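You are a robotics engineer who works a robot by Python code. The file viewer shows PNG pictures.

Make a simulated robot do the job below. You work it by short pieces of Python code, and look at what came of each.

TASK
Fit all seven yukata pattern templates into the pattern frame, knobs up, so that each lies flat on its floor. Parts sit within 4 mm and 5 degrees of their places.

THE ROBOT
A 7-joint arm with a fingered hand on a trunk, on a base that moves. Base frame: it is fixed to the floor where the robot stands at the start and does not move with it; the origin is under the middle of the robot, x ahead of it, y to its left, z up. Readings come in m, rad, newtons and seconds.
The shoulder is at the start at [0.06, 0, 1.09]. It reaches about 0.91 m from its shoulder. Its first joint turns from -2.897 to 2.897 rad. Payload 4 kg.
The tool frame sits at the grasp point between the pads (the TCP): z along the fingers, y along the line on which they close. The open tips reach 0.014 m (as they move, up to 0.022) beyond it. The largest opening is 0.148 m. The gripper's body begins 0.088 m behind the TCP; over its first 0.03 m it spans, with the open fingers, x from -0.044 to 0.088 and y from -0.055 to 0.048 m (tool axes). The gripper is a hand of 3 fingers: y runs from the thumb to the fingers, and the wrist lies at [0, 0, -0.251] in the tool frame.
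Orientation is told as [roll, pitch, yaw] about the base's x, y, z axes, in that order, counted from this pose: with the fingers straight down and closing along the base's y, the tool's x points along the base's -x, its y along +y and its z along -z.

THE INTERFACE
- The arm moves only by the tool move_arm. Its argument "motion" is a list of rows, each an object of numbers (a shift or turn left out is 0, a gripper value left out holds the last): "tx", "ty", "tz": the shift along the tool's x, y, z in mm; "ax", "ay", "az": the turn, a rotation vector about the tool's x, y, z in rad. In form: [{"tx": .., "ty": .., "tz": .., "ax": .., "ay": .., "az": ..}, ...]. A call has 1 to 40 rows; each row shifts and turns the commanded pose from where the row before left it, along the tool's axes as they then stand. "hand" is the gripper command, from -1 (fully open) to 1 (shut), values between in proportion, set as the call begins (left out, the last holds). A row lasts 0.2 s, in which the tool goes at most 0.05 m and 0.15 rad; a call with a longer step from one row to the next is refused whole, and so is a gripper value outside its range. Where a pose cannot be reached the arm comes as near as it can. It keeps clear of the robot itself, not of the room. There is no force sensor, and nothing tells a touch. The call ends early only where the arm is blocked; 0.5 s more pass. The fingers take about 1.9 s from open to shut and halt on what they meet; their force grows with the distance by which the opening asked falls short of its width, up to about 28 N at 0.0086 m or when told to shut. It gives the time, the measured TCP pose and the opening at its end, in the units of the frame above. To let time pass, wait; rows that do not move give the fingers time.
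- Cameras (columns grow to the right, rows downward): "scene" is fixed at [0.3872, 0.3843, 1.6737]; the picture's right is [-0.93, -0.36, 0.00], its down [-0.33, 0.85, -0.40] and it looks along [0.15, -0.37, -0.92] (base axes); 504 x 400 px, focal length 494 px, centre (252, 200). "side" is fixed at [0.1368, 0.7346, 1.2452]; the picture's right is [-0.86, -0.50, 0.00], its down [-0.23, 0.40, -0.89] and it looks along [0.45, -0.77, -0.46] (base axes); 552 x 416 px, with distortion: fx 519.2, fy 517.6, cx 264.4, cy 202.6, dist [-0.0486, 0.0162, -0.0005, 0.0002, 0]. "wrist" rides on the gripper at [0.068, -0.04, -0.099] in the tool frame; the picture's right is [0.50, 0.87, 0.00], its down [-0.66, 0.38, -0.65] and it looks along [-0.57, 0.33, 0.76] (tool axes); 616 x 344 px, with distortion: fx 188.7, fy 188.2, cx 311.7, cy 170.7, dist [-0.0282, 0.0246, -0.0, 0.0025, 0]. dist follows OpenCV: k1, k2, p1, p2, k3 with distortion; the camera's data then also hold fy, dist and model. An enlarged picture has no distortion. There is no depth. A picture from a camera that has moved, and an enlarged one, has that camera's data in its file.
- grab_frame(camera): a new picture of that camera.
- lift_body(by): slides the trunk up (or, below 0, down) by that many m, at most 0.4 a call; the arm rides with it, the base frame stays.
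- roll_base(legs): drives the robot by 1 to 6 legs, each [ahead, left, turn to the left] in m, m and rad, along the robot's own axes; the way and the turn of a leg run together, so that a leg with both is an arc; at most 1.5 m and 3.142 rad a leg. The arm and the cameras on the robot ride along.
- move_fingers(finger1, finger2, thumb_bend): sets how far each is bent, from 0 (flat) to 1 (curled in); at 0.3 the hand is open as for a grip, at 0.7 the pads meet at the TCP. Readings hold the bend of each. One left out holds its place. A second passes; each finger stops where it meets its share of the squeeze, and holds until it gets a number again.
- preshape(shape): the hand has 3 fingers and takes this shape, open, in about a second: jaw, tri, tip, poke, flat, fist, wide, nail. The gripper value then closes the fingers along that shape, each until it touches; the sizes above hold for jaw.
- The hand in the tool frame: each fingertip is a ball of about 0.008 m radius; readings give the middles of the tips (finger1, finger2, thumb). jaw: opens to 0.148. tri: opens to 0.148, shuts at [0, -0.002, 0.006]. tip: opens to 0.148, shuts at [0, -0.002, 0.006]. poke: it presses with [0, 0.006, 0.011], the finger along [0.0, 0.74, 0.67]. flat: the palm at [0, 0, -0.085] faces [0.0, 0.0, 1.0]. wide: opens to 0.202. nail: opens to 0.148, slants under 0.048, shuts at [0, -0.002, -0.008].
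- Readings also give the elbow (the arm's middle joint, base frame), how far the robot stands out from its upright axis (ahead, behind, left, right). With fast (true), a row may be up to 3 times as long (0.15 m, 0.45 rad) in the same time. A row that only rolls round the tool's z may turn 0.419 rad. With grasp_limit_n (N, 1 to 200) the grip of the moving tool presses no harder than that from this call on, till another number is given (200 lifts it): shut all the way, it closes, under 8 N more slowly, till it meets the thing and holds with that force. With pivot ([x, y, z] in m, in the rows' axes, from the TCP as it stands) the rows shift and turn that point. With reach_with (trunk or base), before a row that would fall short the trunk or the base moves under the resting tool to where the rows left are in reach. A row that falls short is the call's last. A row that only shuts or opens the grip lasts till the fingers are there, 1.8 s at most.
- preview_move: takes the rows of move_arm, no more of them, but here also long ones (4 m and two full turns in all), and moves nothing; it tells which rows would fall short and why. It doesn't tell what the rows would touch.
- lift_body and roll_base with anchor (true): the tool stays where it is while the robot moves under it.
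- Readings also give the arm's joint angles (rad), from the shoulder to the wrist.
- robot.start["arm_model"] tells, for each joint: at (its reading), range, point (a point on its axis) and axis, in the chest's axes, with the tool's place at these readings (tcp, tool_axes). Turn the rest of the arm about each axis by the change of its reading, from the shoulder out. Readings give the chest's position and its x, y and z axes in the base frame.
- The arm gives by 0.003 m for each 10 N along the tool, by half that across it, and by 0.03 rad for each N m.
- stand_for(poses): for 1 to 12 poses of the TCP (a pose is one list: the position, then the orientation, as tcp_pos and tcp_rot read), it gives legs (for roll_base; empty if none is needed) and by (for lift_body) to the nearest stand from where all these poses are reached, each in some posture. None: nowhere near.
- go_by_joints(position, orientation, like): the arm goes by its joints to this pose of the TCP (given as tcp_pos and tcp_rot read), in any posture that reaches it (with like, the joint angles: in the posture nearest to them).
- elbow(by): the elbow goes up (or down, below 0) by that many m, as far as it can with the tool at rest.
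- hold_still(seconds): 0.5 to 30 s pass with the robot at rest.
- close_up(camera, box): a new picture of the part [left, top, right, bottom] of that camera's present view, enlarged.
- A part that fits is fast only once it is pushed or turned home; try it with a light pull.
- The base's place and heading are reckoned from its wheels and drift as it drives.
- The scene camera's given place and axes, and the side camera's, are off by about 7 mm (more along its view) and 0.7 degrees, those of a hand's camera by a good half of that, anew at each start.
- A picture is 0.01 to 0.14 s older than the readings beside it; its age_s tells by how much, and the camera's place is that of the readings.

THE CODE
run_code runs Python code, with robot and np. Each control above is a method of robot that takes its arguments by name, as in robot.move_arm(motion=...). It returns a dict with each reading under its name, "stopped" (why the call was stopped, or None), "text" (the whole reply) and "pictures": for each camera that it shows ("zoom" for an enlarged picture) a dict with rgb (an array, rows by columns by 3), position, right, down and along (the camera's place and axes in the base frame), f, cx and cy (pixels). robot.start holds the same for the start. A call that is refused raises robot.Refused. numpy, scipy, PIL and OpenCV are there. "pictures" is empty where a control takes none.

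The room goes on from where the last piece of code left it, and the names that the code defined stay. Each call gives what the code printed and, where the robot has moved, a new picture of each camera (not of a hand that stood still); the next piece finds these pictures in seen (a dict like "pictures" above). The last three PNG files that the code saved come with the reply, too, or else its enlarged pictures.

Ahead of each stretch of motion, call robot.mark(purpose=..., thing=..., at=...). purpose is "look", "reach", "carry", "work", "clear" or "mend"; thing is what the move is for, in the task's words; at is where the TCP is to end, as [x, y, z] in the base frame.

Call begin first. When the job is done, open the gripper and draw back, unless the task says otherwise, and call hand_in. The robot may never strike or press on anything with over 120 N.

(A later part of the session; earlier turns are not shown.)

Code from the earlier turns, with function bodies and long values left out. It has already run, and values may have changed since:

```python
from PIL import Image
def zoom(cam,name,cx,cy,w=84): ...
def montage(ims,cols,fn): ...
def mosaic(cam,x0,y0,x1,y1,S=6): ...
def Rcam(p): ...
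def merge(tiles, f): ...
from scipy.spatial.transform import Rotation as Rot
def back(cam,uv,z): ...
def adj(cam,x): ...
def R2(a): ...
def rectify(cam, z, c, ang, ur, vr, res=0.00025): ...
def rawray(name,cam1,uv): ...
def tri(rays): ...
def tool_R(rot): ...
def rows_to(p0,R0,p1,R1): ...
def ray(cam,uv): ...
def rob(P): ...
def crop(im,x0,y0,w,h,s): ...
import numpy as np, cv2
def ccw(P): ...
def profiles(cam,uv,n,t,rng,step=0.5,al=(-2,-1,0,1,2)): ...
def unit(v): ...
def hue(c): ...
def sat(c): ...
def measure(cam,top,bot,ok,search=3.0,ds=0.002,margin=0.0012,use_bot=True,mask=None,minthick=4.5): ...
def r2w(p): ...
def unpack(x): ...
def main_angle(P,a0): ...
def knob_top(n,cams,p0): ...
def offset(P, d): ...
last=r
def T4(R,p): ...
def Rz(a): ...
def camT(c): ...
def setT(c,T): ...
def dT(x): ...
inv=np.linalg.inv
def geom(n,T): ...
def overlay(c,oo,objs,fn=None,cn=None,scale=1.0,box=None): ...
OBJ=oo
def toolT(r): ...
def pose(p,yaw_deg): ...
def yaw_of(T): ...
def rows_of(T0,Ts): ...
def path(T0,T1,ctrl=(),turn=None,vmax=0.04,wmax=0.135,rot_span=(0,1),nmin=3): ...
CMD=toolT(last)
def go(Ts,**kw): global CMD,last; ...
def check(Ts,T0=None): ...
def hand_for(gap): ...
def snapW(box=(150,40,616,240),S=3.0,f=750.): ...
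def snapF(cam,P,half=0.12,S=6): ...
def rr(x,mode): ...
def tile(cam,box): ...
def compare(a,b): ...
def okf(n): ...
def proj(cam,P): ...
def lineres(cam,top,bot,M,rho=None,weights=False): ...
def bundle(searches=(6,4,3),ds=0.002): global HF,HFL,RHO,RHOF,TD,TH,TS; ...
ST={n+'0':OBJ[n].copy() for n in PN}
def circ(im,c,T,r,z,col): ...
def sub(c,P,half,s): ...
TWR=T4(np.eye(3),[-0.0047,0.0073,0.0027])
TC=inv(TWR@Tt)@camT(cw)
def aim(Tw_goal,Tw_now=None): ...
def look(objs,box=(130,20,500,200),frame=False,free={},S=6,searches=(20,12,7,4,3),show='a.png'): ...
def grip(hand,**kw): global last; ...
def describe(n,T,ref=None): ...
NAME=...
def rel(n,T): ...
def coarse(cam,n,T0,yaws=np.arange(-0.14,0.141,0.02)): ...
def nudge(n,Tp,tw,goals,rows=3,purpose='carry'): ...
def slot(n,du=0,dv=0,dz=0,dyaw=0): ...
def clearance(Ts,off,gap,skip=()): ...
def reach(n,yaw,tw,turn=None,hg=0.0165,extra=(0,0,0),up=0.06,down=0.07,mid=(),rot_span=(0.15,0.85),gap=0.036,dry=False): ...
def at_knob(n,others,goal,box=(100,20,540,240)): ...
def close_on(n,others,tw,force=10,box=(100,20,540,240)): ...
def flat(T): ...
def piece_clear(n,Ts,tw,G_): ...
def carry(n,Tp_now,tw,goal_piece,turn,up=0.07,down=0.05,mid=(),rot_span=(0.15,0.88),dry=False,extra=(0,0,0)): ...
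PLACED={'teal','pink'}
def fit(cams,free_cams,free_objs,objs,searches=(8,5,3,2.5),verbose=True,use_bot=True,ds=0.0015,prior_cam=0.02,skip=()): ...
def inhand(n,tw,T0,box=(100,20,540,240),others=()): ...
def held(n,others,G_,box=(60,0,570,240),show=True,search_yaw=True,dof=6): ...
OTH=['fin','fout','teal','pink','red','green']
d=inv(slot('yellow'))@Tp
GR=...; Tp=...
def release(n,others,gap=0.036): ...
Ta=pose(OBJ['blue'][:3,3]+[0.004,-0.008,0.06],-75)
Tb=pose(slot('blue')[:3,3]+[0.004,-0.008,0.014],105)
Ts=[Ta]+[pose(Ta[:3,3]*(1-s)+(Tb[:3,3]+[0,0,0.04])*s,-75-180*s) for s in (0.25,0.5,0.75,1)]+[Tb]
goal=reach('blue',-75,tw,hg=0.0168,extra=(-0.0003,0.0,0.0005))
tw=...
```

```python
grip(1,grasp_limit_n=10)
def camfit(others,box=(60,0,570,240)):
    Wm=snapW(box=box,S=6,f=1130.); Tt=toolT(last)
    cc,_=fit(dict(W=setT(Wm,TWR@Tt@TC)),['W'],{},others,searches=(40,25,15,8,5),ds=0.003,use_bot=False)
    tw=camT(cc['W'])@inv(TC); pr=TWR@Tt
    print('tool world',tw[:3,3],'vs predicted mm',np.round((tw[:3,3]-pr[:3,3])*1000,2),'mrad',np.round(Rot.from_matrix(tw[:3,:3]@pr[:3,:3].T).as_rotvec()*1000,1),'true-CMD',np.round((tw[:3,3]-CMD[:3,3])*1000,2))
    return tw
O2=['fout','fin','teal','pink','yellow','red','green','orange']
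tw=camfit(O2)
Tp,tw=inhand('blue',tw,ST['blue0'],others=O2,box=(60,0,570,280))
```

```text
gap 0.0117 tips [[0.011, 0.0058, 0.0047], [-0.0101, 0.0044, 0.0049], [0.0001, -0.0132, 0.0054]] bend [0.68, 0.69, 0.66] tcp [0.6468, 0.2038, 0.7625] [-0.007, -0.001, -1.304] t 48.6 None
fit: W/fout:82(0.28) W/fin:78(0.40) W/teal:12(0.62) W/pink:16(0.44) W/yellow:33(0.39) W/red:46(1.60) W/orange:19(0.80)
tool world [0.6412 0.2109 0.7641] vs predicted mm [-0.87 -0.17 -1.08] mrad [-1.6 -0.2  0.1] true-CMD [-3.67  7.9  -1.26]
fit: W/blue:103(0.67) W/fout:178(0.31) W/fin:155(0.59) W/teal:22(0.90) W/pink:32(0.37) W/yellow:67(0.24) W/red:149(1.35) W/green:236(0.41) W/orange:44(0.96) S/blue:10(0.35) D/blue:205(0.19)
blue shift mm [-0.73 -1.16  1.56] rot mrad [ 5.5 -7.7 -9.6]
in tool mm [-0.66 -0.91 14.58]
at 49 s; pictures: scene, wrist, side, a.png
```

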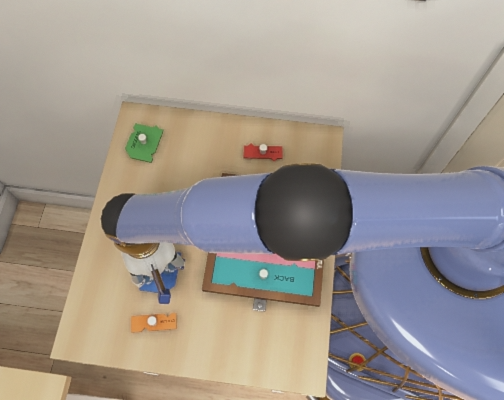

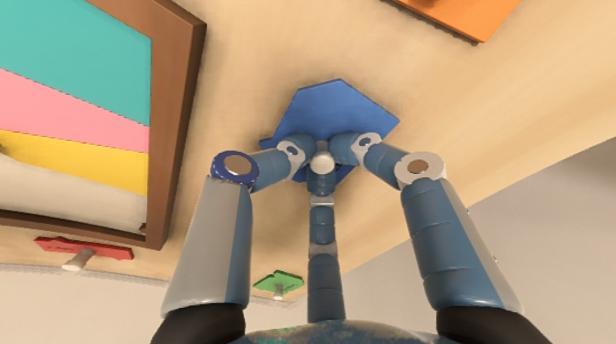

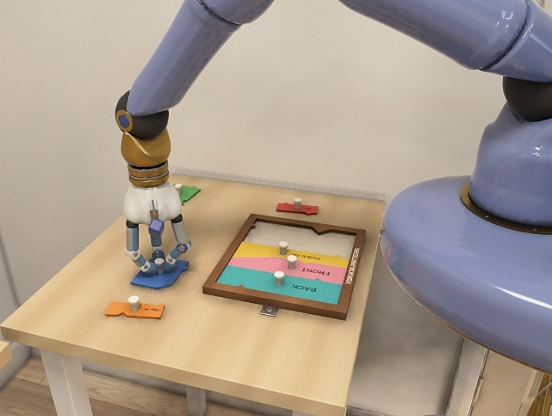

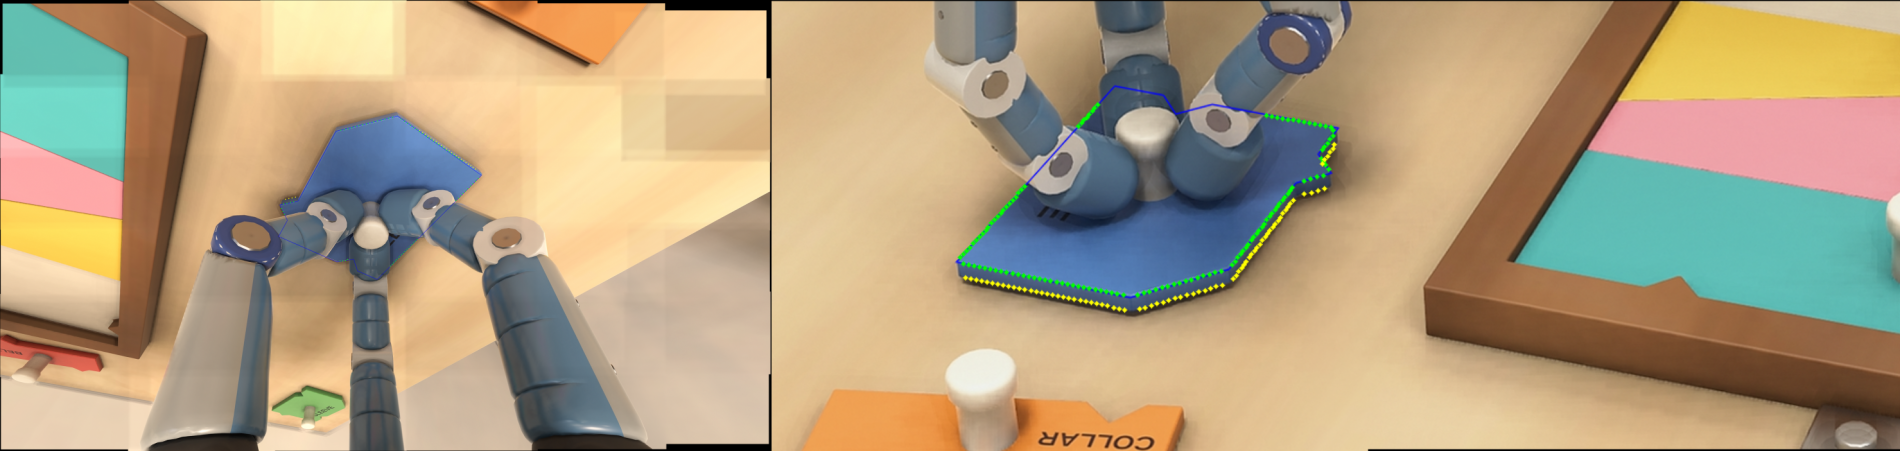

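```python
from scipy.optimize import minimize
def sdist(P,Q):
    # signed distance (mm) of points P to polygon Q, positive outside
    A=Q; B=np.roll(Q,-1,0); E=B-A
    t=np.clip(np.einsum('pej,ej->pe',P[:,None]-A,E)/np.sum(E*E,1),0,1)
    d=np.linalg.norm(P[:,None]-A-t[...,None]*E,axis=2).min(1)
    c=((A[:,1]>P[:,None,1])!=(B[:,1]>P[:,None,1]))&(P[:,None,0]<A[:,0]+(P[:,None,1]-A[:,1])*E[:,0]/np.where(E[:,1]==0,1e-12,E[:,1]))
    return np.where(c.sum(1)%2==1,-d,d)*1000
def dense(P,m=6): return np.concatenate([P+(np.roll(P,-1,0)-P)*i/m for i in range(m)])
def gaps(n,T,placed=None):
    P=geom(n,T)[0][:,:2]; F=geom('fin',OBJ['fin'])[0][:,:2]
    g={'frame':min((-sdist(dense(P),F)).min(),sdist(dense(F),P).min())}
    for m in (PLACED if placed is None else placed):
        if m==n: continue
        Q=geom(m,OBJ[m])[0][:,:2]; d=min(sdist(dense(P),Q).min(),sdist(dense(Q),P).min())
        if d<6: g[m]=d
    return g
def room(n,us=np.arange(-3,4.1,0.5),vs=np.arange(3,-1.6,-0.5)):
    print('     '+' '.join('%5.1f'%v for v in vs))
    for u in us[::-1]: print('%4.1f '%u+' '.join('%5.1f'%min(gaps(n,slot(n,u/1000,v/1000)).values()) for v in vs))
room('blue',us=np.arange(-1,3.1,0.5))
Ts,GR=carry('blue',Tp,tw,slot('blue',du=0.0006,dv=0.0008,dz=0.012),turn=-180,up=0.075,down=0.06,extra=(0.0003,0.0011,-0.002),dry=True)
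```

```text
3.0   2.5   2.0   1.5   1.0   0.5   0.0  -0.5  -1.0  -1.5
 3.0  -2.3  -1.9  -1.6  -1.2  -0.9  -1.0  -1.3  -1.7  -2.0  -2.4
 2.5  -1.9  -1.6  -1.2  -0.9  -0.5  -0.6  -1.0  -1.3  -1.7  -2.0
 2.0  -1.6  -1.2  -0.9  -0.5  -0.2  -0.3  -0.6  -1.0  -1.3  -1.7
 1.5  -1.2  -0.9  -0.5  -0.2   0.2   0.1  -0.3  -0.6  -1.0  -1.3
 1.0  -0.9  -0.5  -0.2   0.2   0.6   0.4   0.1  -0.3  -0.6  -1.0
 0.5  -0.5  -0.2   0.2   0.6   0.9   0.8   0.4   0.1  -0.3  -0.7
 0.0  -0.4   0.1   0.6   0.8   0.8   0.8   0.8   0.3  -0.2  -0.7
-0.5  -0.4   0.0   0.3   0.3   0.3   0.3   0.3   0.3  -0.2  -0.7
-1.0  -0.7  -0.3  -0.2  -0.2  -0.2  -0.2  -0.2  -0.2  -0.3  -0.7
z [0.775 0.795 0.804 0.809 0.813 0.817 0.82  0.822 0.824 0.825 0.826 0.827 0.828 0.828 0.828 0.828 0.827 0.827 0.825 0.824 0.822 0.82  0.817 0.814
 0.809 0.803 0.79  0.782]
yaw [ -75.  -75.  -82.  -90.  -97. -105. -112. -119. -126. -134. -141. -148. -156. -163. -170. -177.  175.  168.  161.  153.  146.  139.  131.  123.
  116.  108.  105.  105.]
least template-knob clearance mm 25.0 ('yellow', 22)
least finger-knob clearance mm 32.7 ('yellow', 20)
every row is in reach
at 49 s; pictures: scene, wrist, side
```

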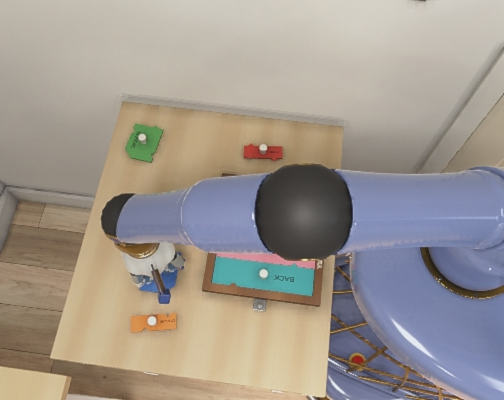

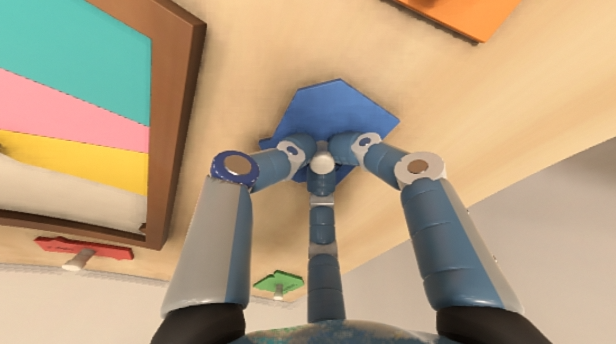

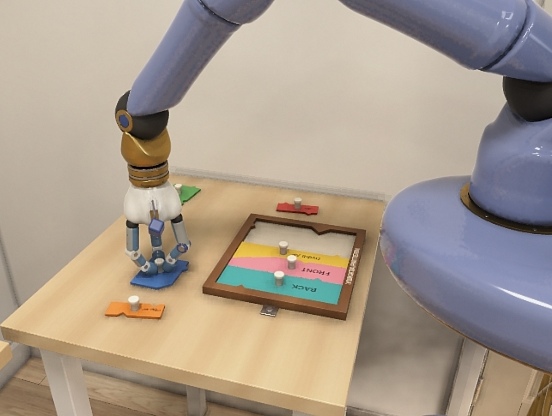

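```python
Ts,GR=carry('blue',Tp,tw,slot('blue',du=0.0003,dv=0.0008,dz=0.0115),turn=-180,up=0.07,down=0.055,extra=(0.0003,0.0011,-0.002))
OTH=['fin','fout','teal','pink','yellow']
if Ts is not None:
    Tp,tw,GR=held('blue',OTH,GR,box=(60,0,570,280)); print(gaps('blue',Tp))
```

```text
z [0.775 0.794 0.801 0.806 0.81  0.814 0.816 0.818 0.82  0.821 0.822 0.823 0.824 0.824 0.824 0.824 0.823 0.822 0.821 0.82  0.818 0.816 0.814 0.811
 0.807 0.801 0.789 0.781]
yaw [ -75.  -75.  -83.  -90.  -98. -105. -112. -119. -127. -134. -141. -148. -156. -163. -170. -177.  175.  168.  161.  154.  146.  139.  131.  124.
  116.  108.  105.  105.]
least template-knob clearance mm 21.5 ('yellow', 21)
least finger-knob clearance mm 28.8 ('yellow', 19)
every row is in reach
rows 28 stopped None tcp [0.4294, -0.0122, 0.7806] [-0.013, -0.002, 1.846] err mm [ 2.2   0.77 -0.82] err mrad [-1.4 -2.   4.8]
gap 0.0122 tips [[0.0096, 0.0071, 0.0044], [-0.0081, 0.0057, 0.0053], [0.0001, -0.0132, 0.0054]] q [-0.672, 0.843, -0.862, 2.485, 1.555, 0.609, 1.335] chest [0.0916, 0.0251, 1.0901] t 54.7
fit: W/fin:262(0.68) W/fout:230(0.16) W/teal:143(0.37) W/pink:207(0.39) W/yellow:171(0.23) W/blue:48(0.86) S/blue:72(0.15) D/blue:128(0.32)
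tool world [ 0.4242 -0.0062  0.7816] yaw 105.75 true-CMD [-3.02  6.73  0.16]
blue vs slot: du 1.81 dv -0.08 dz 12.17 mm | tilt about u 1.8 v -35.9 | yaw 7.2 mrad
moved in hand mm [ 0.63 -0.46  1.37] mrad [  1.1 -37.9   5.4] depth 13.2
{'frame': np.float64(-0.6718892679546998), 'yellow': np.float64(0.9790124624177721)}
at 55 s; pictures: scene, wrist, side, a.png, b.png
```

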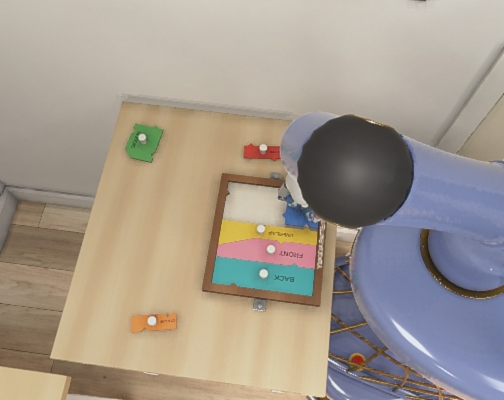

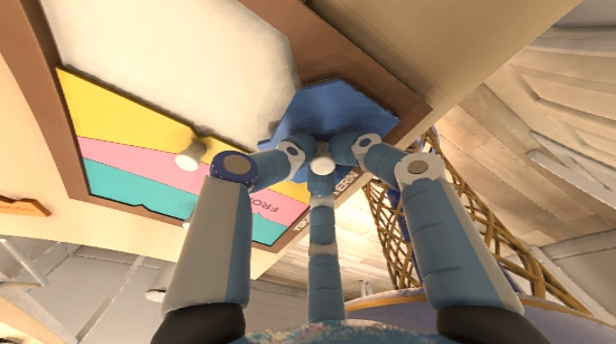

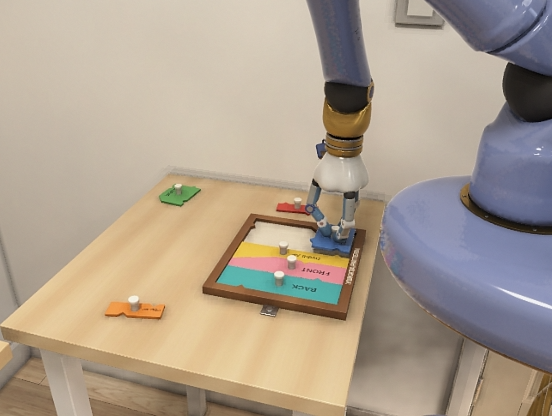

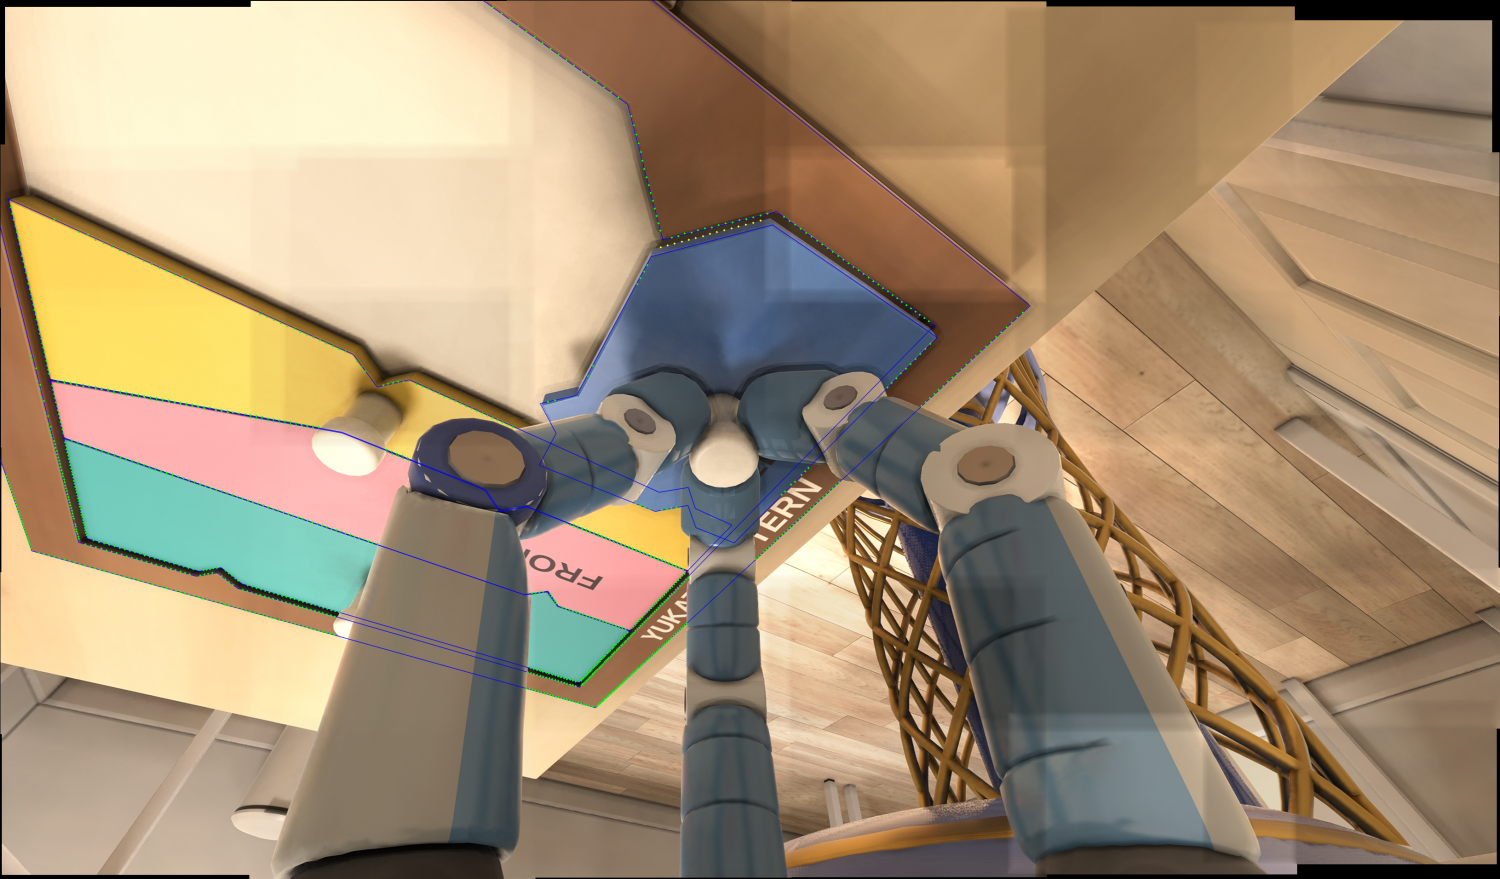

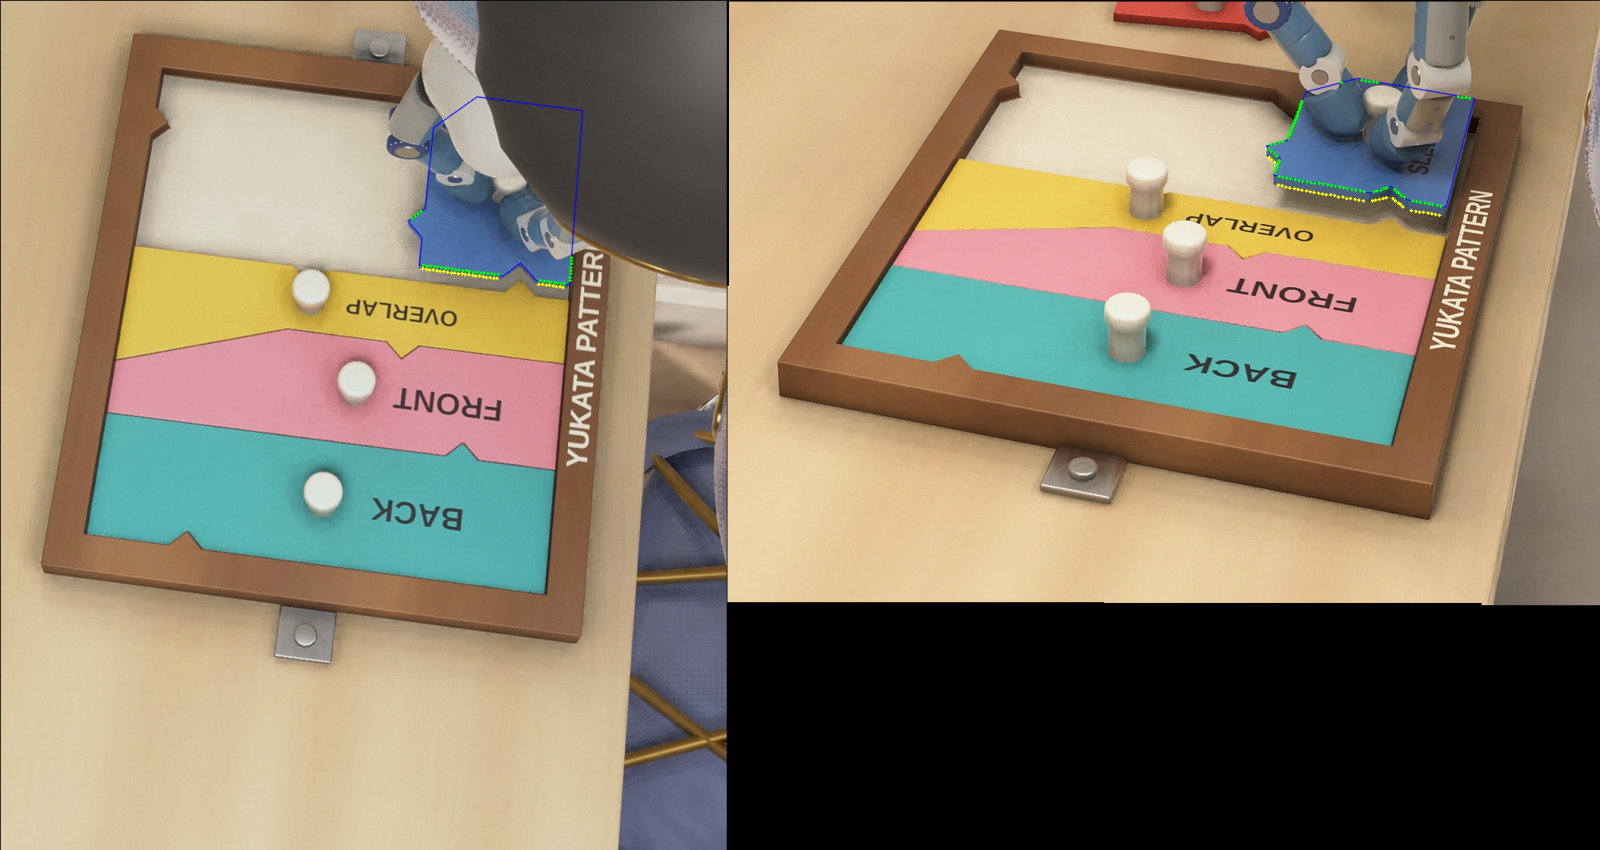

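```python
nudge('blue',Tp,tw,[(slot('blue',du=0.0003,dv=0.0008,dz=0.0073),3)])
Tp,tw,GR=held('blue',OTH,GR,box=(60,0,570,280),search_yaw=False,show=False); print(gaps('blue',Tp))
def detail(n,half=520,fn='b.png'):
    c=held.cc['W']; u=proj(c,OBJ[n][:3,3])[0].astype(int)
    overlay(c,OBJ,['fin']+list(PLACED|{n}),fn,'W',box=(max(u[0]-int(half*1.3),0),max(u[1]-half,0),u[0]+int(half*1.3),u[1]+int(half*0.7)))
detail('blue')
```

```text
rows 3 stopped None tcp [0.4273, -0.0114, 0.7756] [0.026, 0.001, 1.835] err mm [ 1.32  0.94 -1.  ] err mrad [-4.1  0.4  1.1]
gap 0.0122 tips [[0.0096, 0.0071, 0.0044], [-0.0081, 0.0057, 0.0053], [0.0001, -0.0132, 0.0054]] q [-0.682, 0.867, -0.857, 2.459, 1.492, 0.611, 1.426] chest [0.0917, 0.0252, 1.0901] t 55.7
fit: W/fin:246(0.69) W/fout:262(0.22) W/teal:147(0.34) W/pink:213(0.48) W/yellow:124(0.16) W/blue:59(0.59) S/blue:71(0.48) D/blue:127(0.26)
tool world [ 0.4221 -0.0051  0.7765] yaw 105.21 true-CMD [-3.89  7.23 -0.07]
blue vs slot: du -0.45 dv 1.50 dz 7.09 mm | tilt about u -2.9 v -2.0 | yaw -1.6 mrad
moved in hand mm [-0.04  0.04  0.02] mrad [-0.5 -0.5  0.5] depth 13.2
{'frame': np.float64(0.279516537891353), 'yellow': np.float64(0.819607419437149)}
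at 56 s; pictures: scene, wrist, side, a.png, b.png
```

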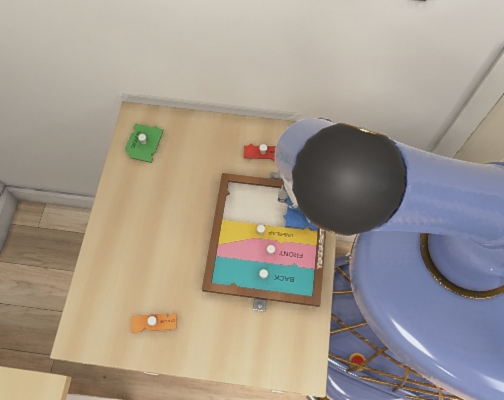

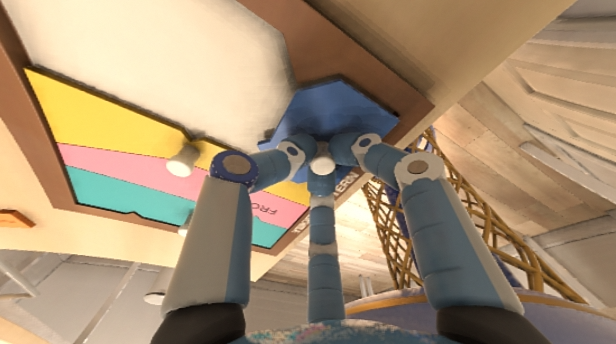

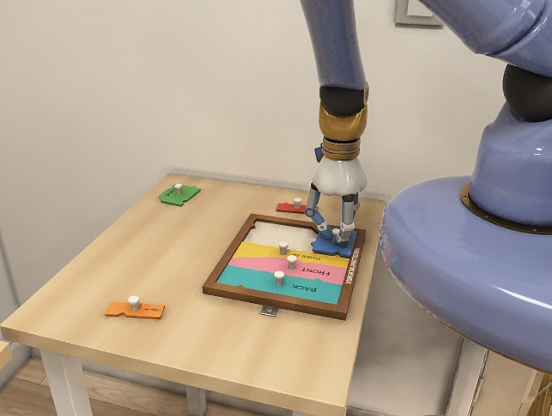

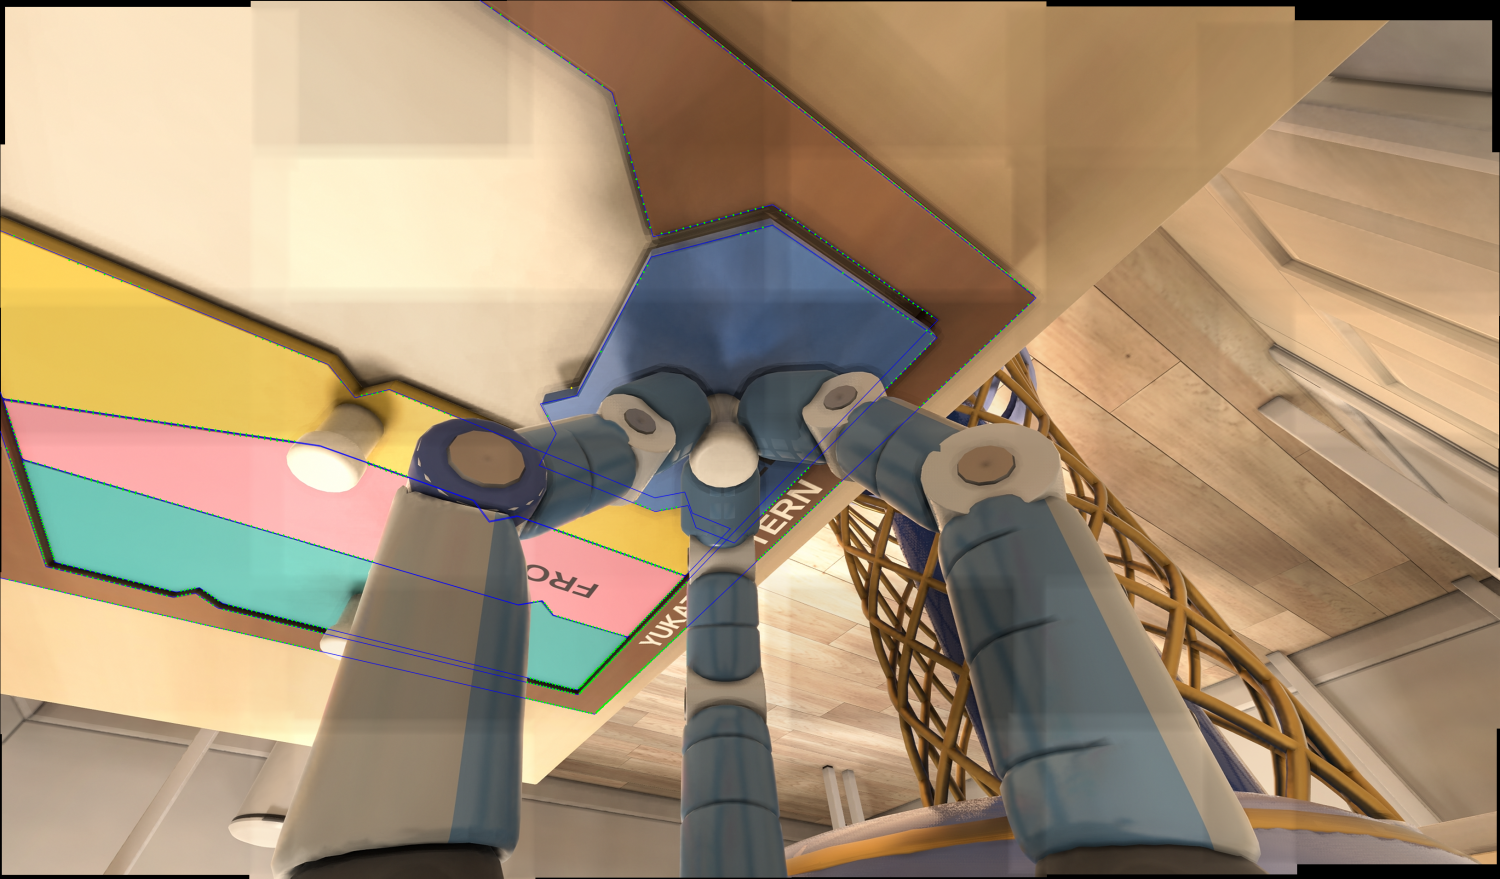

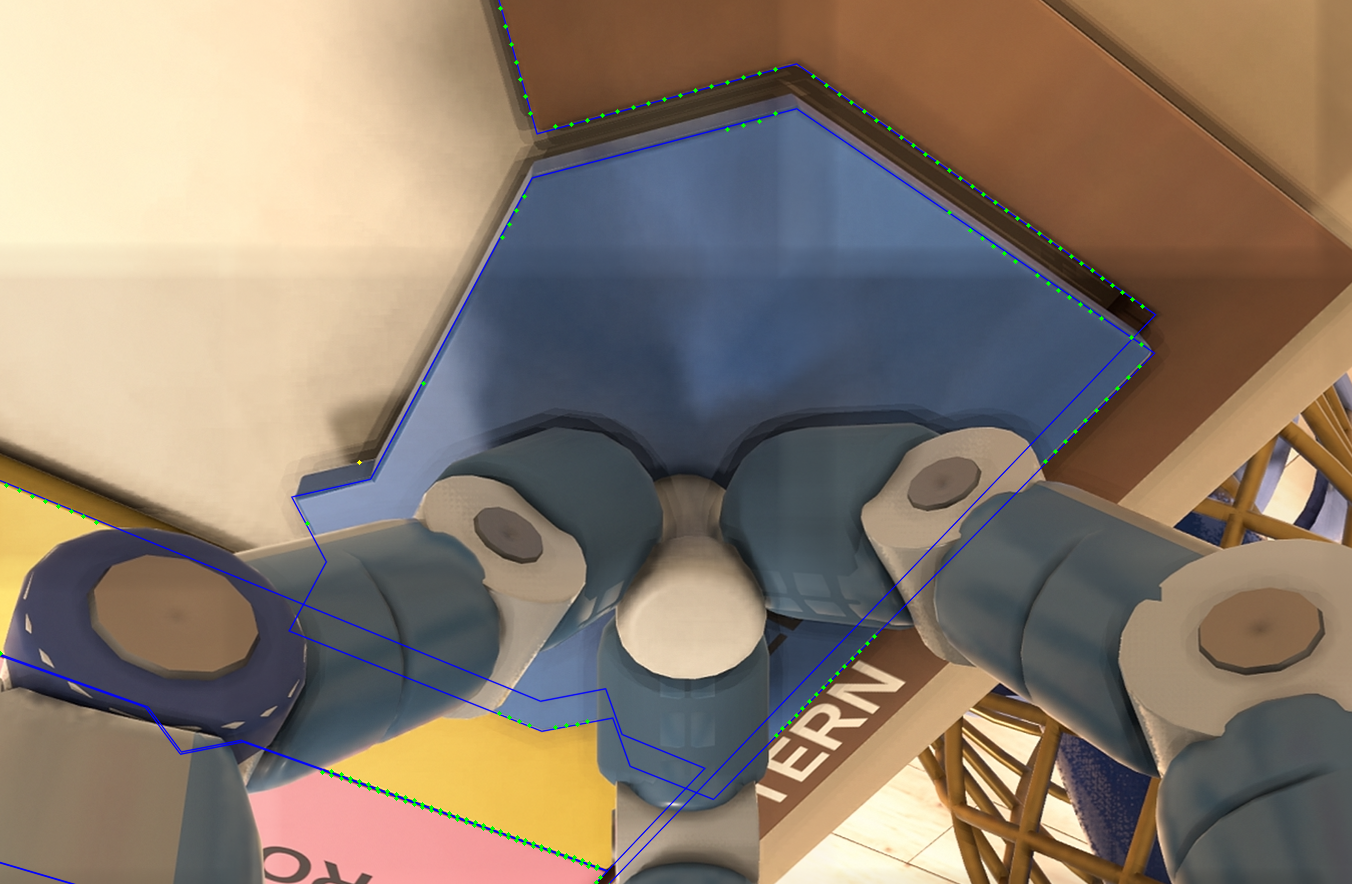

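```python
nudge('blue',Tp,tw,[(slot('blue',du=0.0002,dv=0.0009,dz=0.0067),1),(slot('blue',du=0.0002,dv=0.0009,dz=0.001),3),(slot('blue',du=-0.0008,dv=0.0008,dz=0.0),2)])
PLACED.add('blue')
Tp,tw,GR=held('blue',OTH,GR,box=(60,0,570,280),search_yaw=False,show=False); print(gaps('blue',Tp)); detail('blue')
```

```text
rows 6 stopped None tcp [0.4278, -0.0116, 0.7684] [0.026, -0.008, 1.835] err mm [ 1.96  1.54 -1.11] err mrad [ 2.3  0.1 -0.5]
gap 0.0124 tips [[0.0098, 0.0057, 0.0051], [-0.0081, 0.0057, 0.0053], [0.0001, -0.0132, 0.0054]] q [-0.658, 0.888, -0.836, 2.449, 1.518, 0.616, 1.398] chest [0.0917, 0.0251, 1.0901] t 57.1
fit: W/fin:256(0.60) W/fout:199(0.15) W/teal:156(0.32) W/pink:202(0.65) W/yellow:128(0.11) W/blue:62(0.31) S/blue:52(0.39) D/blue:88(0.20)
tool world [ 0.4227 -0.006   0.7699] yaw 105.19 true-CMD [-3.18  7.11  0.42]
blue vs slot: du -0.08 dv 0.57 dz 0.62 mm | tilt about u 1.7 v 6.8 | yaw -0.5 mrad
moved in hand mm [ 0.11 -0.    0.13] mrad [-3.1  2.9  1.3] depth 13.1
{'frame': np.float64(0.694762330513226), 'yellow': np.float64(1.608131352244055)}
at 57 s; pictures: scene, wrist, side, a.png, b.png
```

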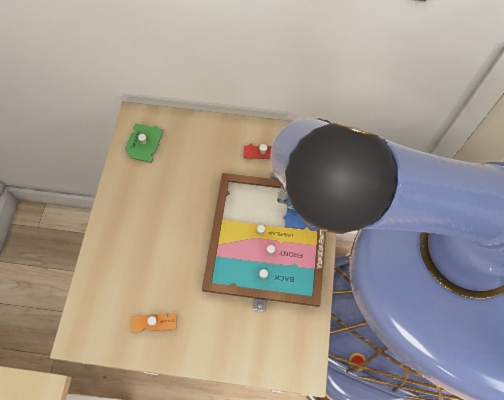

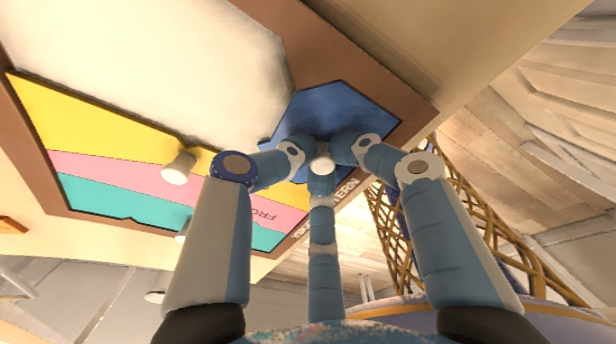

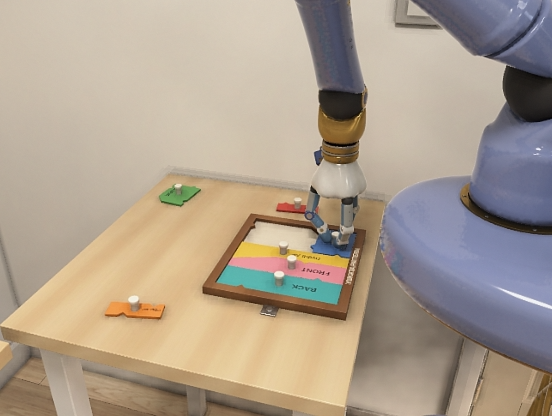

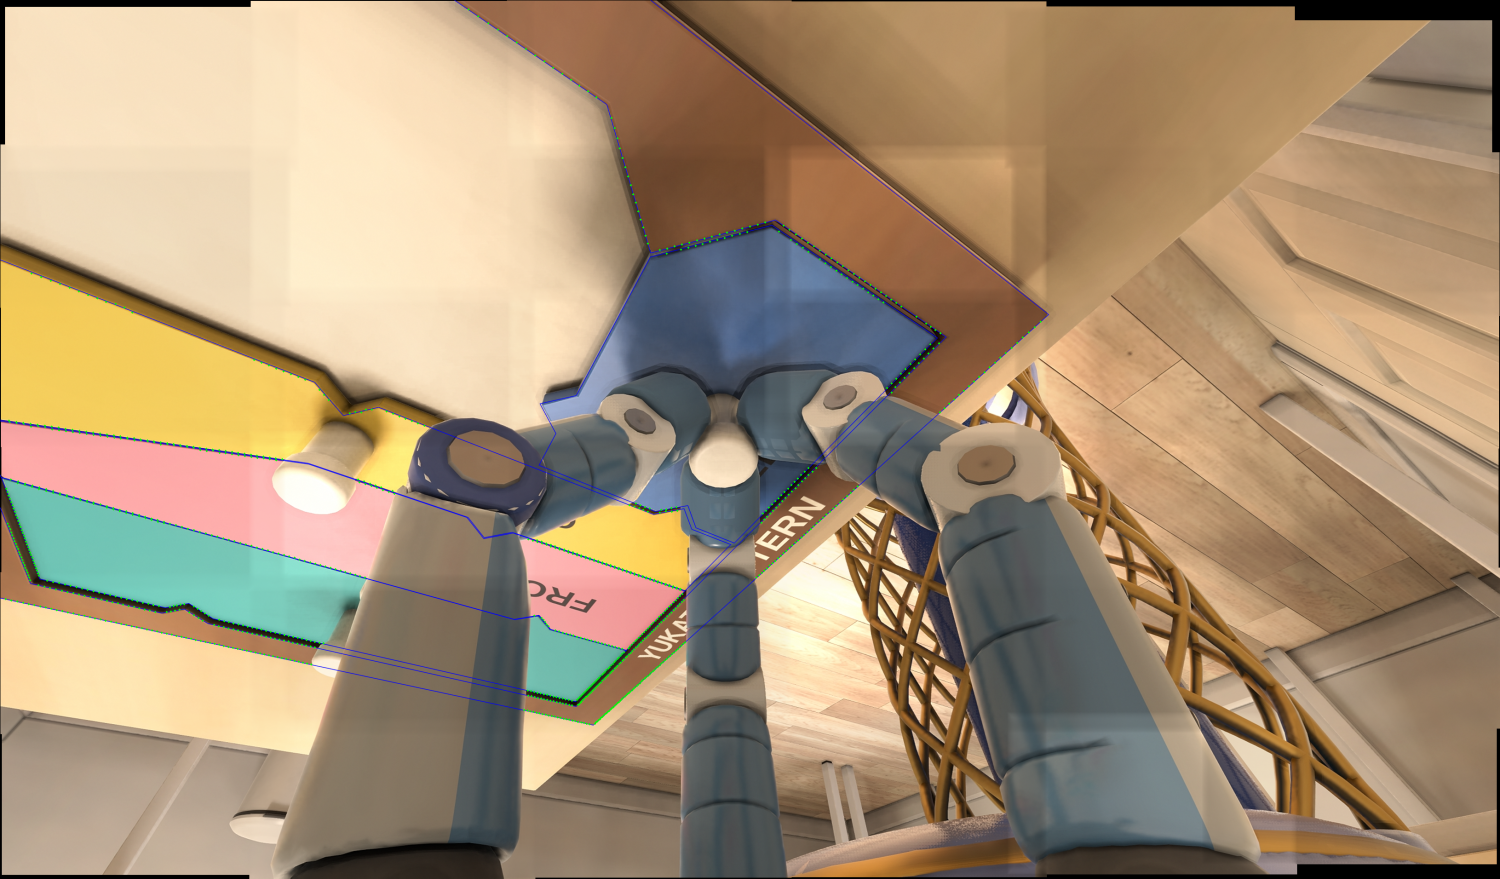

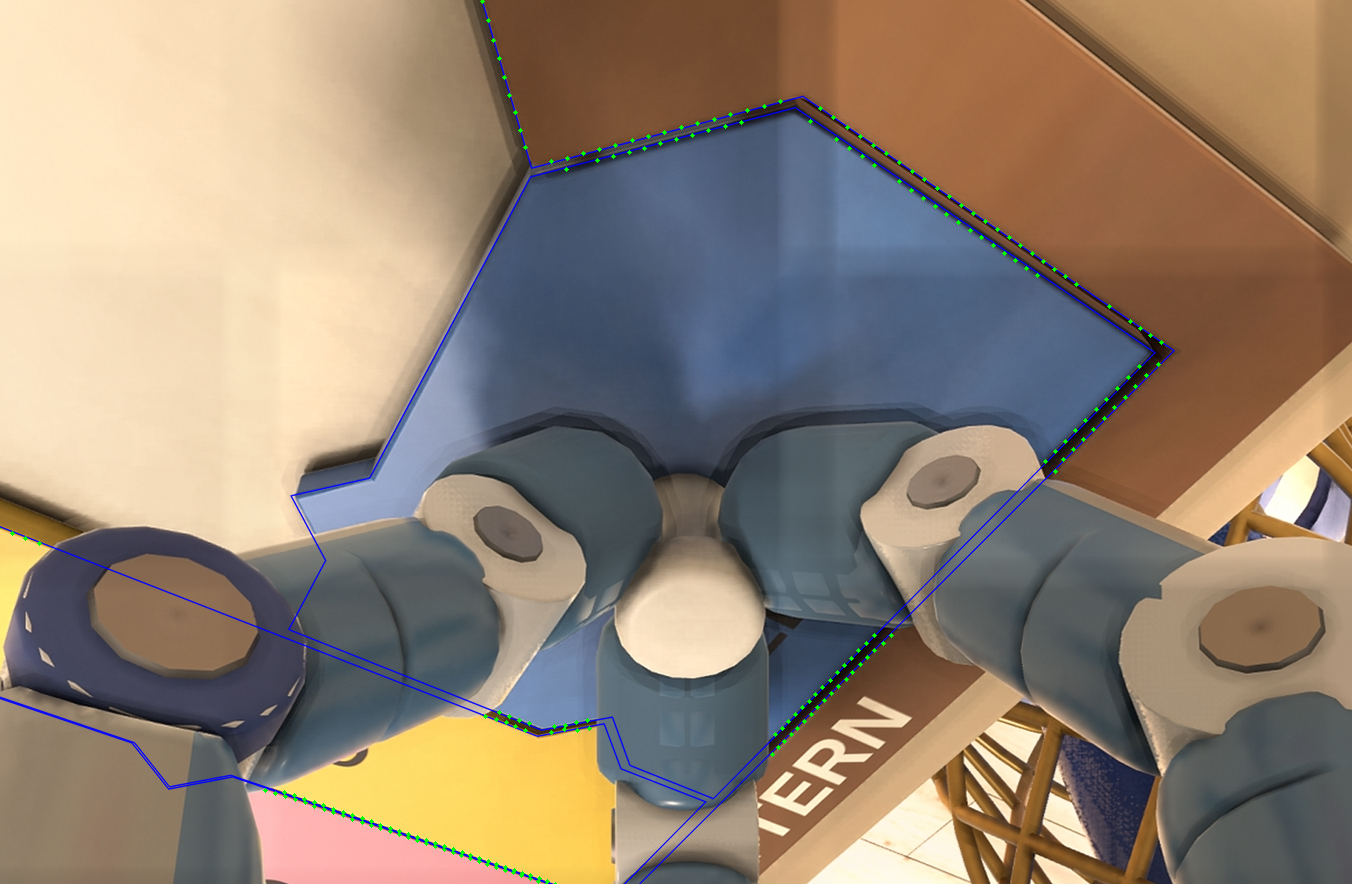

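```python
def release(n,others,gap=0.036,box=(60,0,570,280)):
    if clearance([CMD],tw[:3,3]-CMD[:3,3],gap,skip=[n])<0.002: return tw
    robot.mark(purpose='clear',thing=NAME[n],at=CMD[:3,3].tolist())
    grip(hand_for(gap)); PLACED.add(n)
    Tp,tw_,_=held(n,others,GR,search_yaw=False,show=False,dof=3,box=box); print(gaps(n,Tp))
    return tw_
tw=release('blue',OTH); detail('blue')
reach('green',158,tw,turn=53,hg=0.0168,extra=(0.0005,0.0,0.0022),dry=True)
```

```text
least finger-knob clearance mm 49.8 ('yellow', 0)
gap 0.0353 tips [[0.0224, 0.0129, 0.0058], [-0.0212, 0.0128, 0.0058], [-0.0001, -0.0251, 0.0066]] bend [0.6, 0.61, 0.61] tcp [0.4276, -0.0116, 0.7687] [0.026, -0.008, 1.835] t 58.6 None
fit: W/fin:261(0.58) W/fout:204(0.15) W/teal:154(0.22) W/pink:191(0.58) W/yellow:142(0.15) W/blue:54(0.22) S/blue:47(0.42) D/blue:69(0.36)
tool world [ 0.4223 -0.0061  0.77  ] yaw 105.19 true-CMD [-3.57  6.99  0.5 ]
blue vs slot: du -0.32 dv 0.59 dz 0.00 mm | tilt about u 0.0 v 0.0 | yaw -1.3 mrad
moved in hand mm [ 0.16  0.05 -0.7 ] mrad [-1.7 -6.4 -0.8] depth 13.8
{'frame': np.float64(0.4218977059708339), 'yellow': np.float64(1.5477567441963576)}
z [0.78  0.797 0.806 0.812 0.815 0.818 0.819 0.82  0.82  0.82  0.818 0.816 0.812 0.805 0.794 0.775 0.767]
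yaw [105. 106. 111. 115. 119. 122. 126. 130. 134. 137. 141. 145. 149. 153. 158. 158. 158.]
least finger-knob clearance mm 6.2 ('blue', 1)
every row is in reach
at 59 s; pictures: scene, wrist, side, a.png, b.png
```

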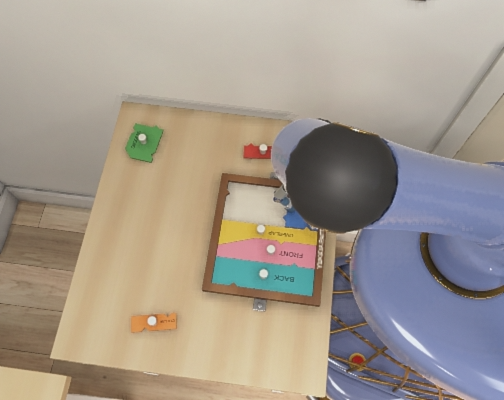

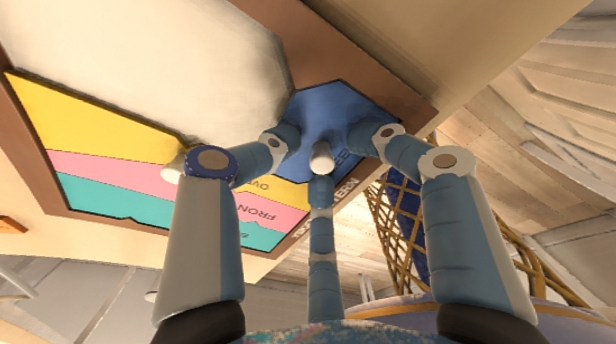

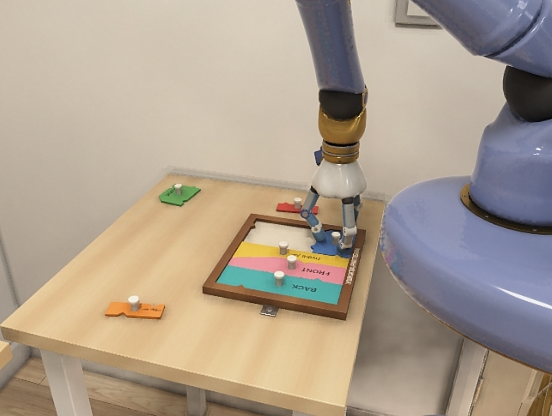

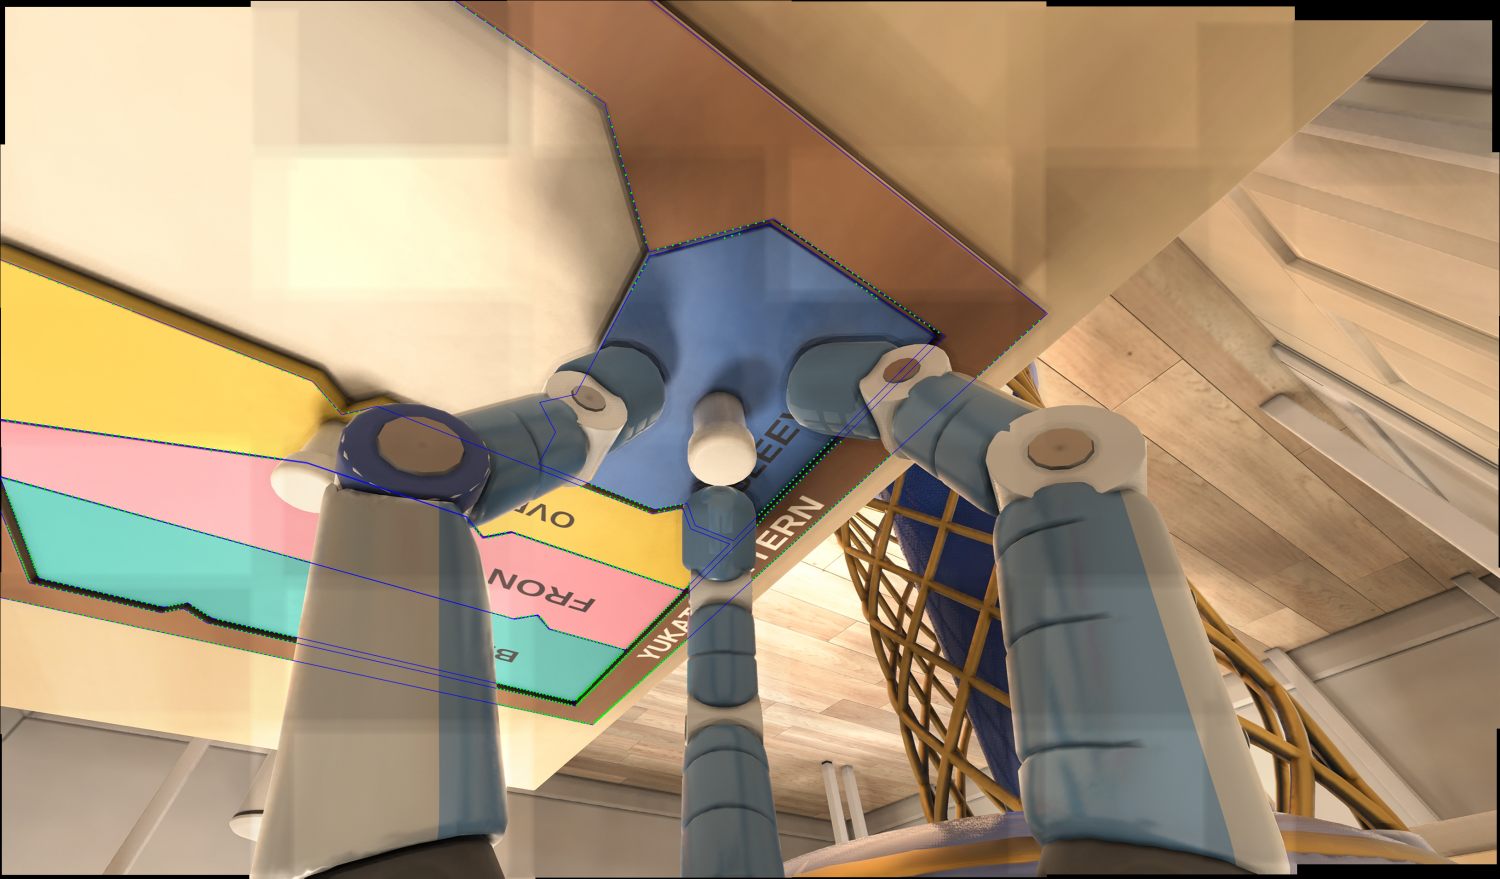

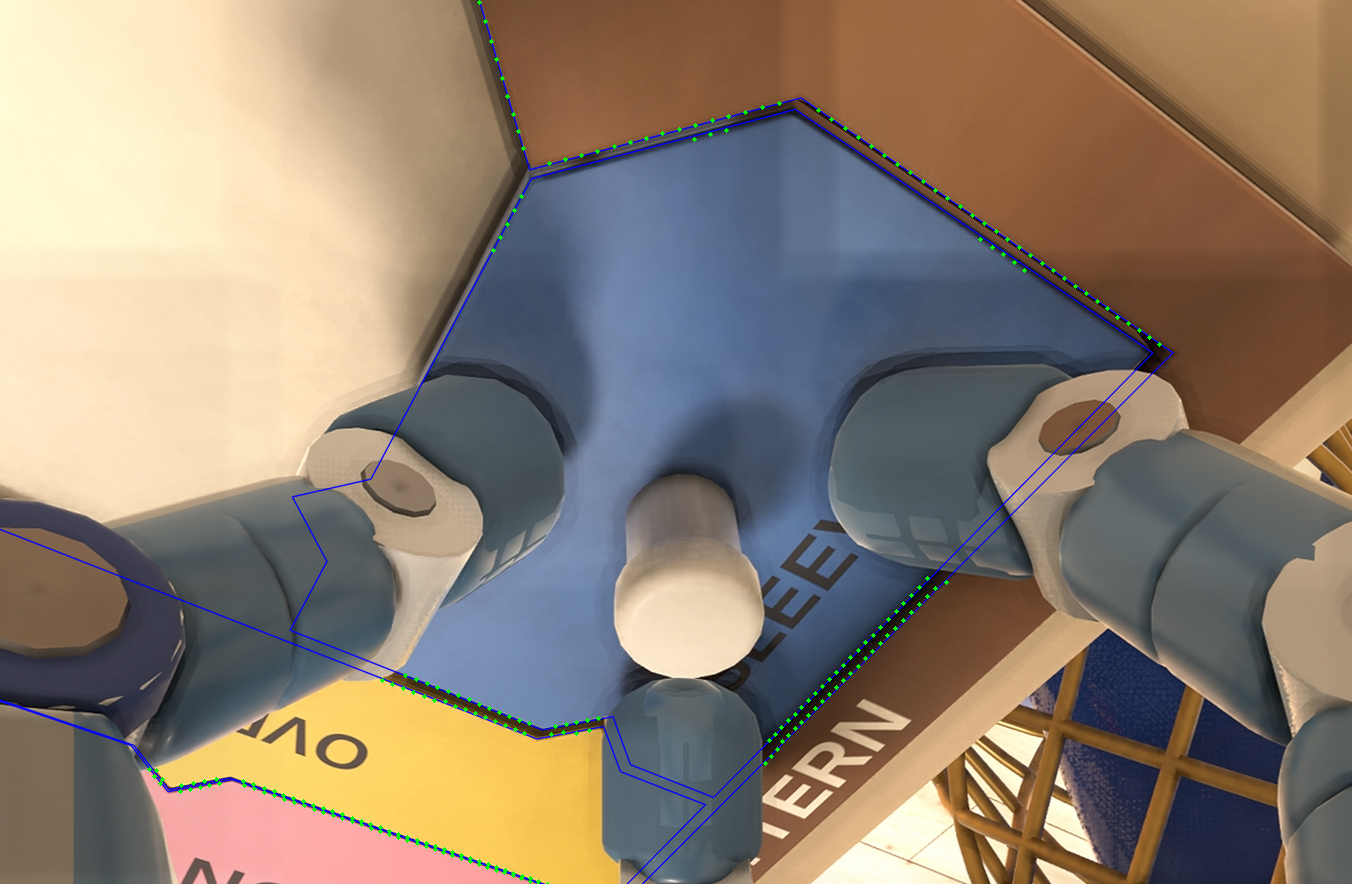

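```python
goal=reach('green',158,tw,turn=53,hg=0.0168,extra=(-0.0007,-0.0005,0.0017))
if goal is not None:
    print(last['elbow'])
    tw=camfit(['green','fout','fin','red','yellow','pink','teal'],box=(60,0,570,280)); print('tool - knob mm',np.round((tw[:3,3]-OBJ['green'][:3,3])*1000,2))
    d=robot.close_up(camera='wrist',box=[220,80,426,200])['pictures']['zoom']; Image.fromarray(d['rgb']).save('a.png')
```

```text
z [0.78  0.797 0.806 0.812 0.815 0.818 0.819 0.82  0.82  0.819 0.818 0.815 0.811 0.805 0.794 0.775 0.766]
yaw [105. 106. 111. 115. 119. 122. 126. 130. 134. 138. 141. 145. 149. 153. 158. 158. 158.]
least finger-knob clearance mm 6.2 ('blue', 1)
every row is in reach
rows 17 stopped None tcp [0.8007, -0.0382, 0.7649] [0.002, 0.005, 2.755] err mm [ 0.33  3.3  -1.2 ] err mrad [-1.5  1.1 -2. ]
gap 0.0356 tips [[0.0224, 0.0129, 0.0058], [-0.0212, 0.0128, 0.0058], [0.0004, -0.026, 0.006]] q [-0.108, 1.492, -0.82, 0.571, 0.871, 1.258, 1.637] chest [0.0921, 0.0247, 1.0899] t 62.6
[0.4908, 0.0336, 1.0921]
fit: W/green:50(0.84) W/fout:153(0.30) W/fin:129(0.43) W/red:11(1.01) W/yellow:36(0.32) W/pink:5(0.20) W/teal:1(0.69)
tool world [ 0.7967 -0.0328  0.7675] vs predicted mm [ 0.75 -1.88 -0.14] mrad [2.  0.8 0.4] true-CMD [-3.63  8.72  1.37]
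tool - knob mm [-0.76  1.23 19.36]
at 63 s; pictures: scene, wrist, side, a.png
```

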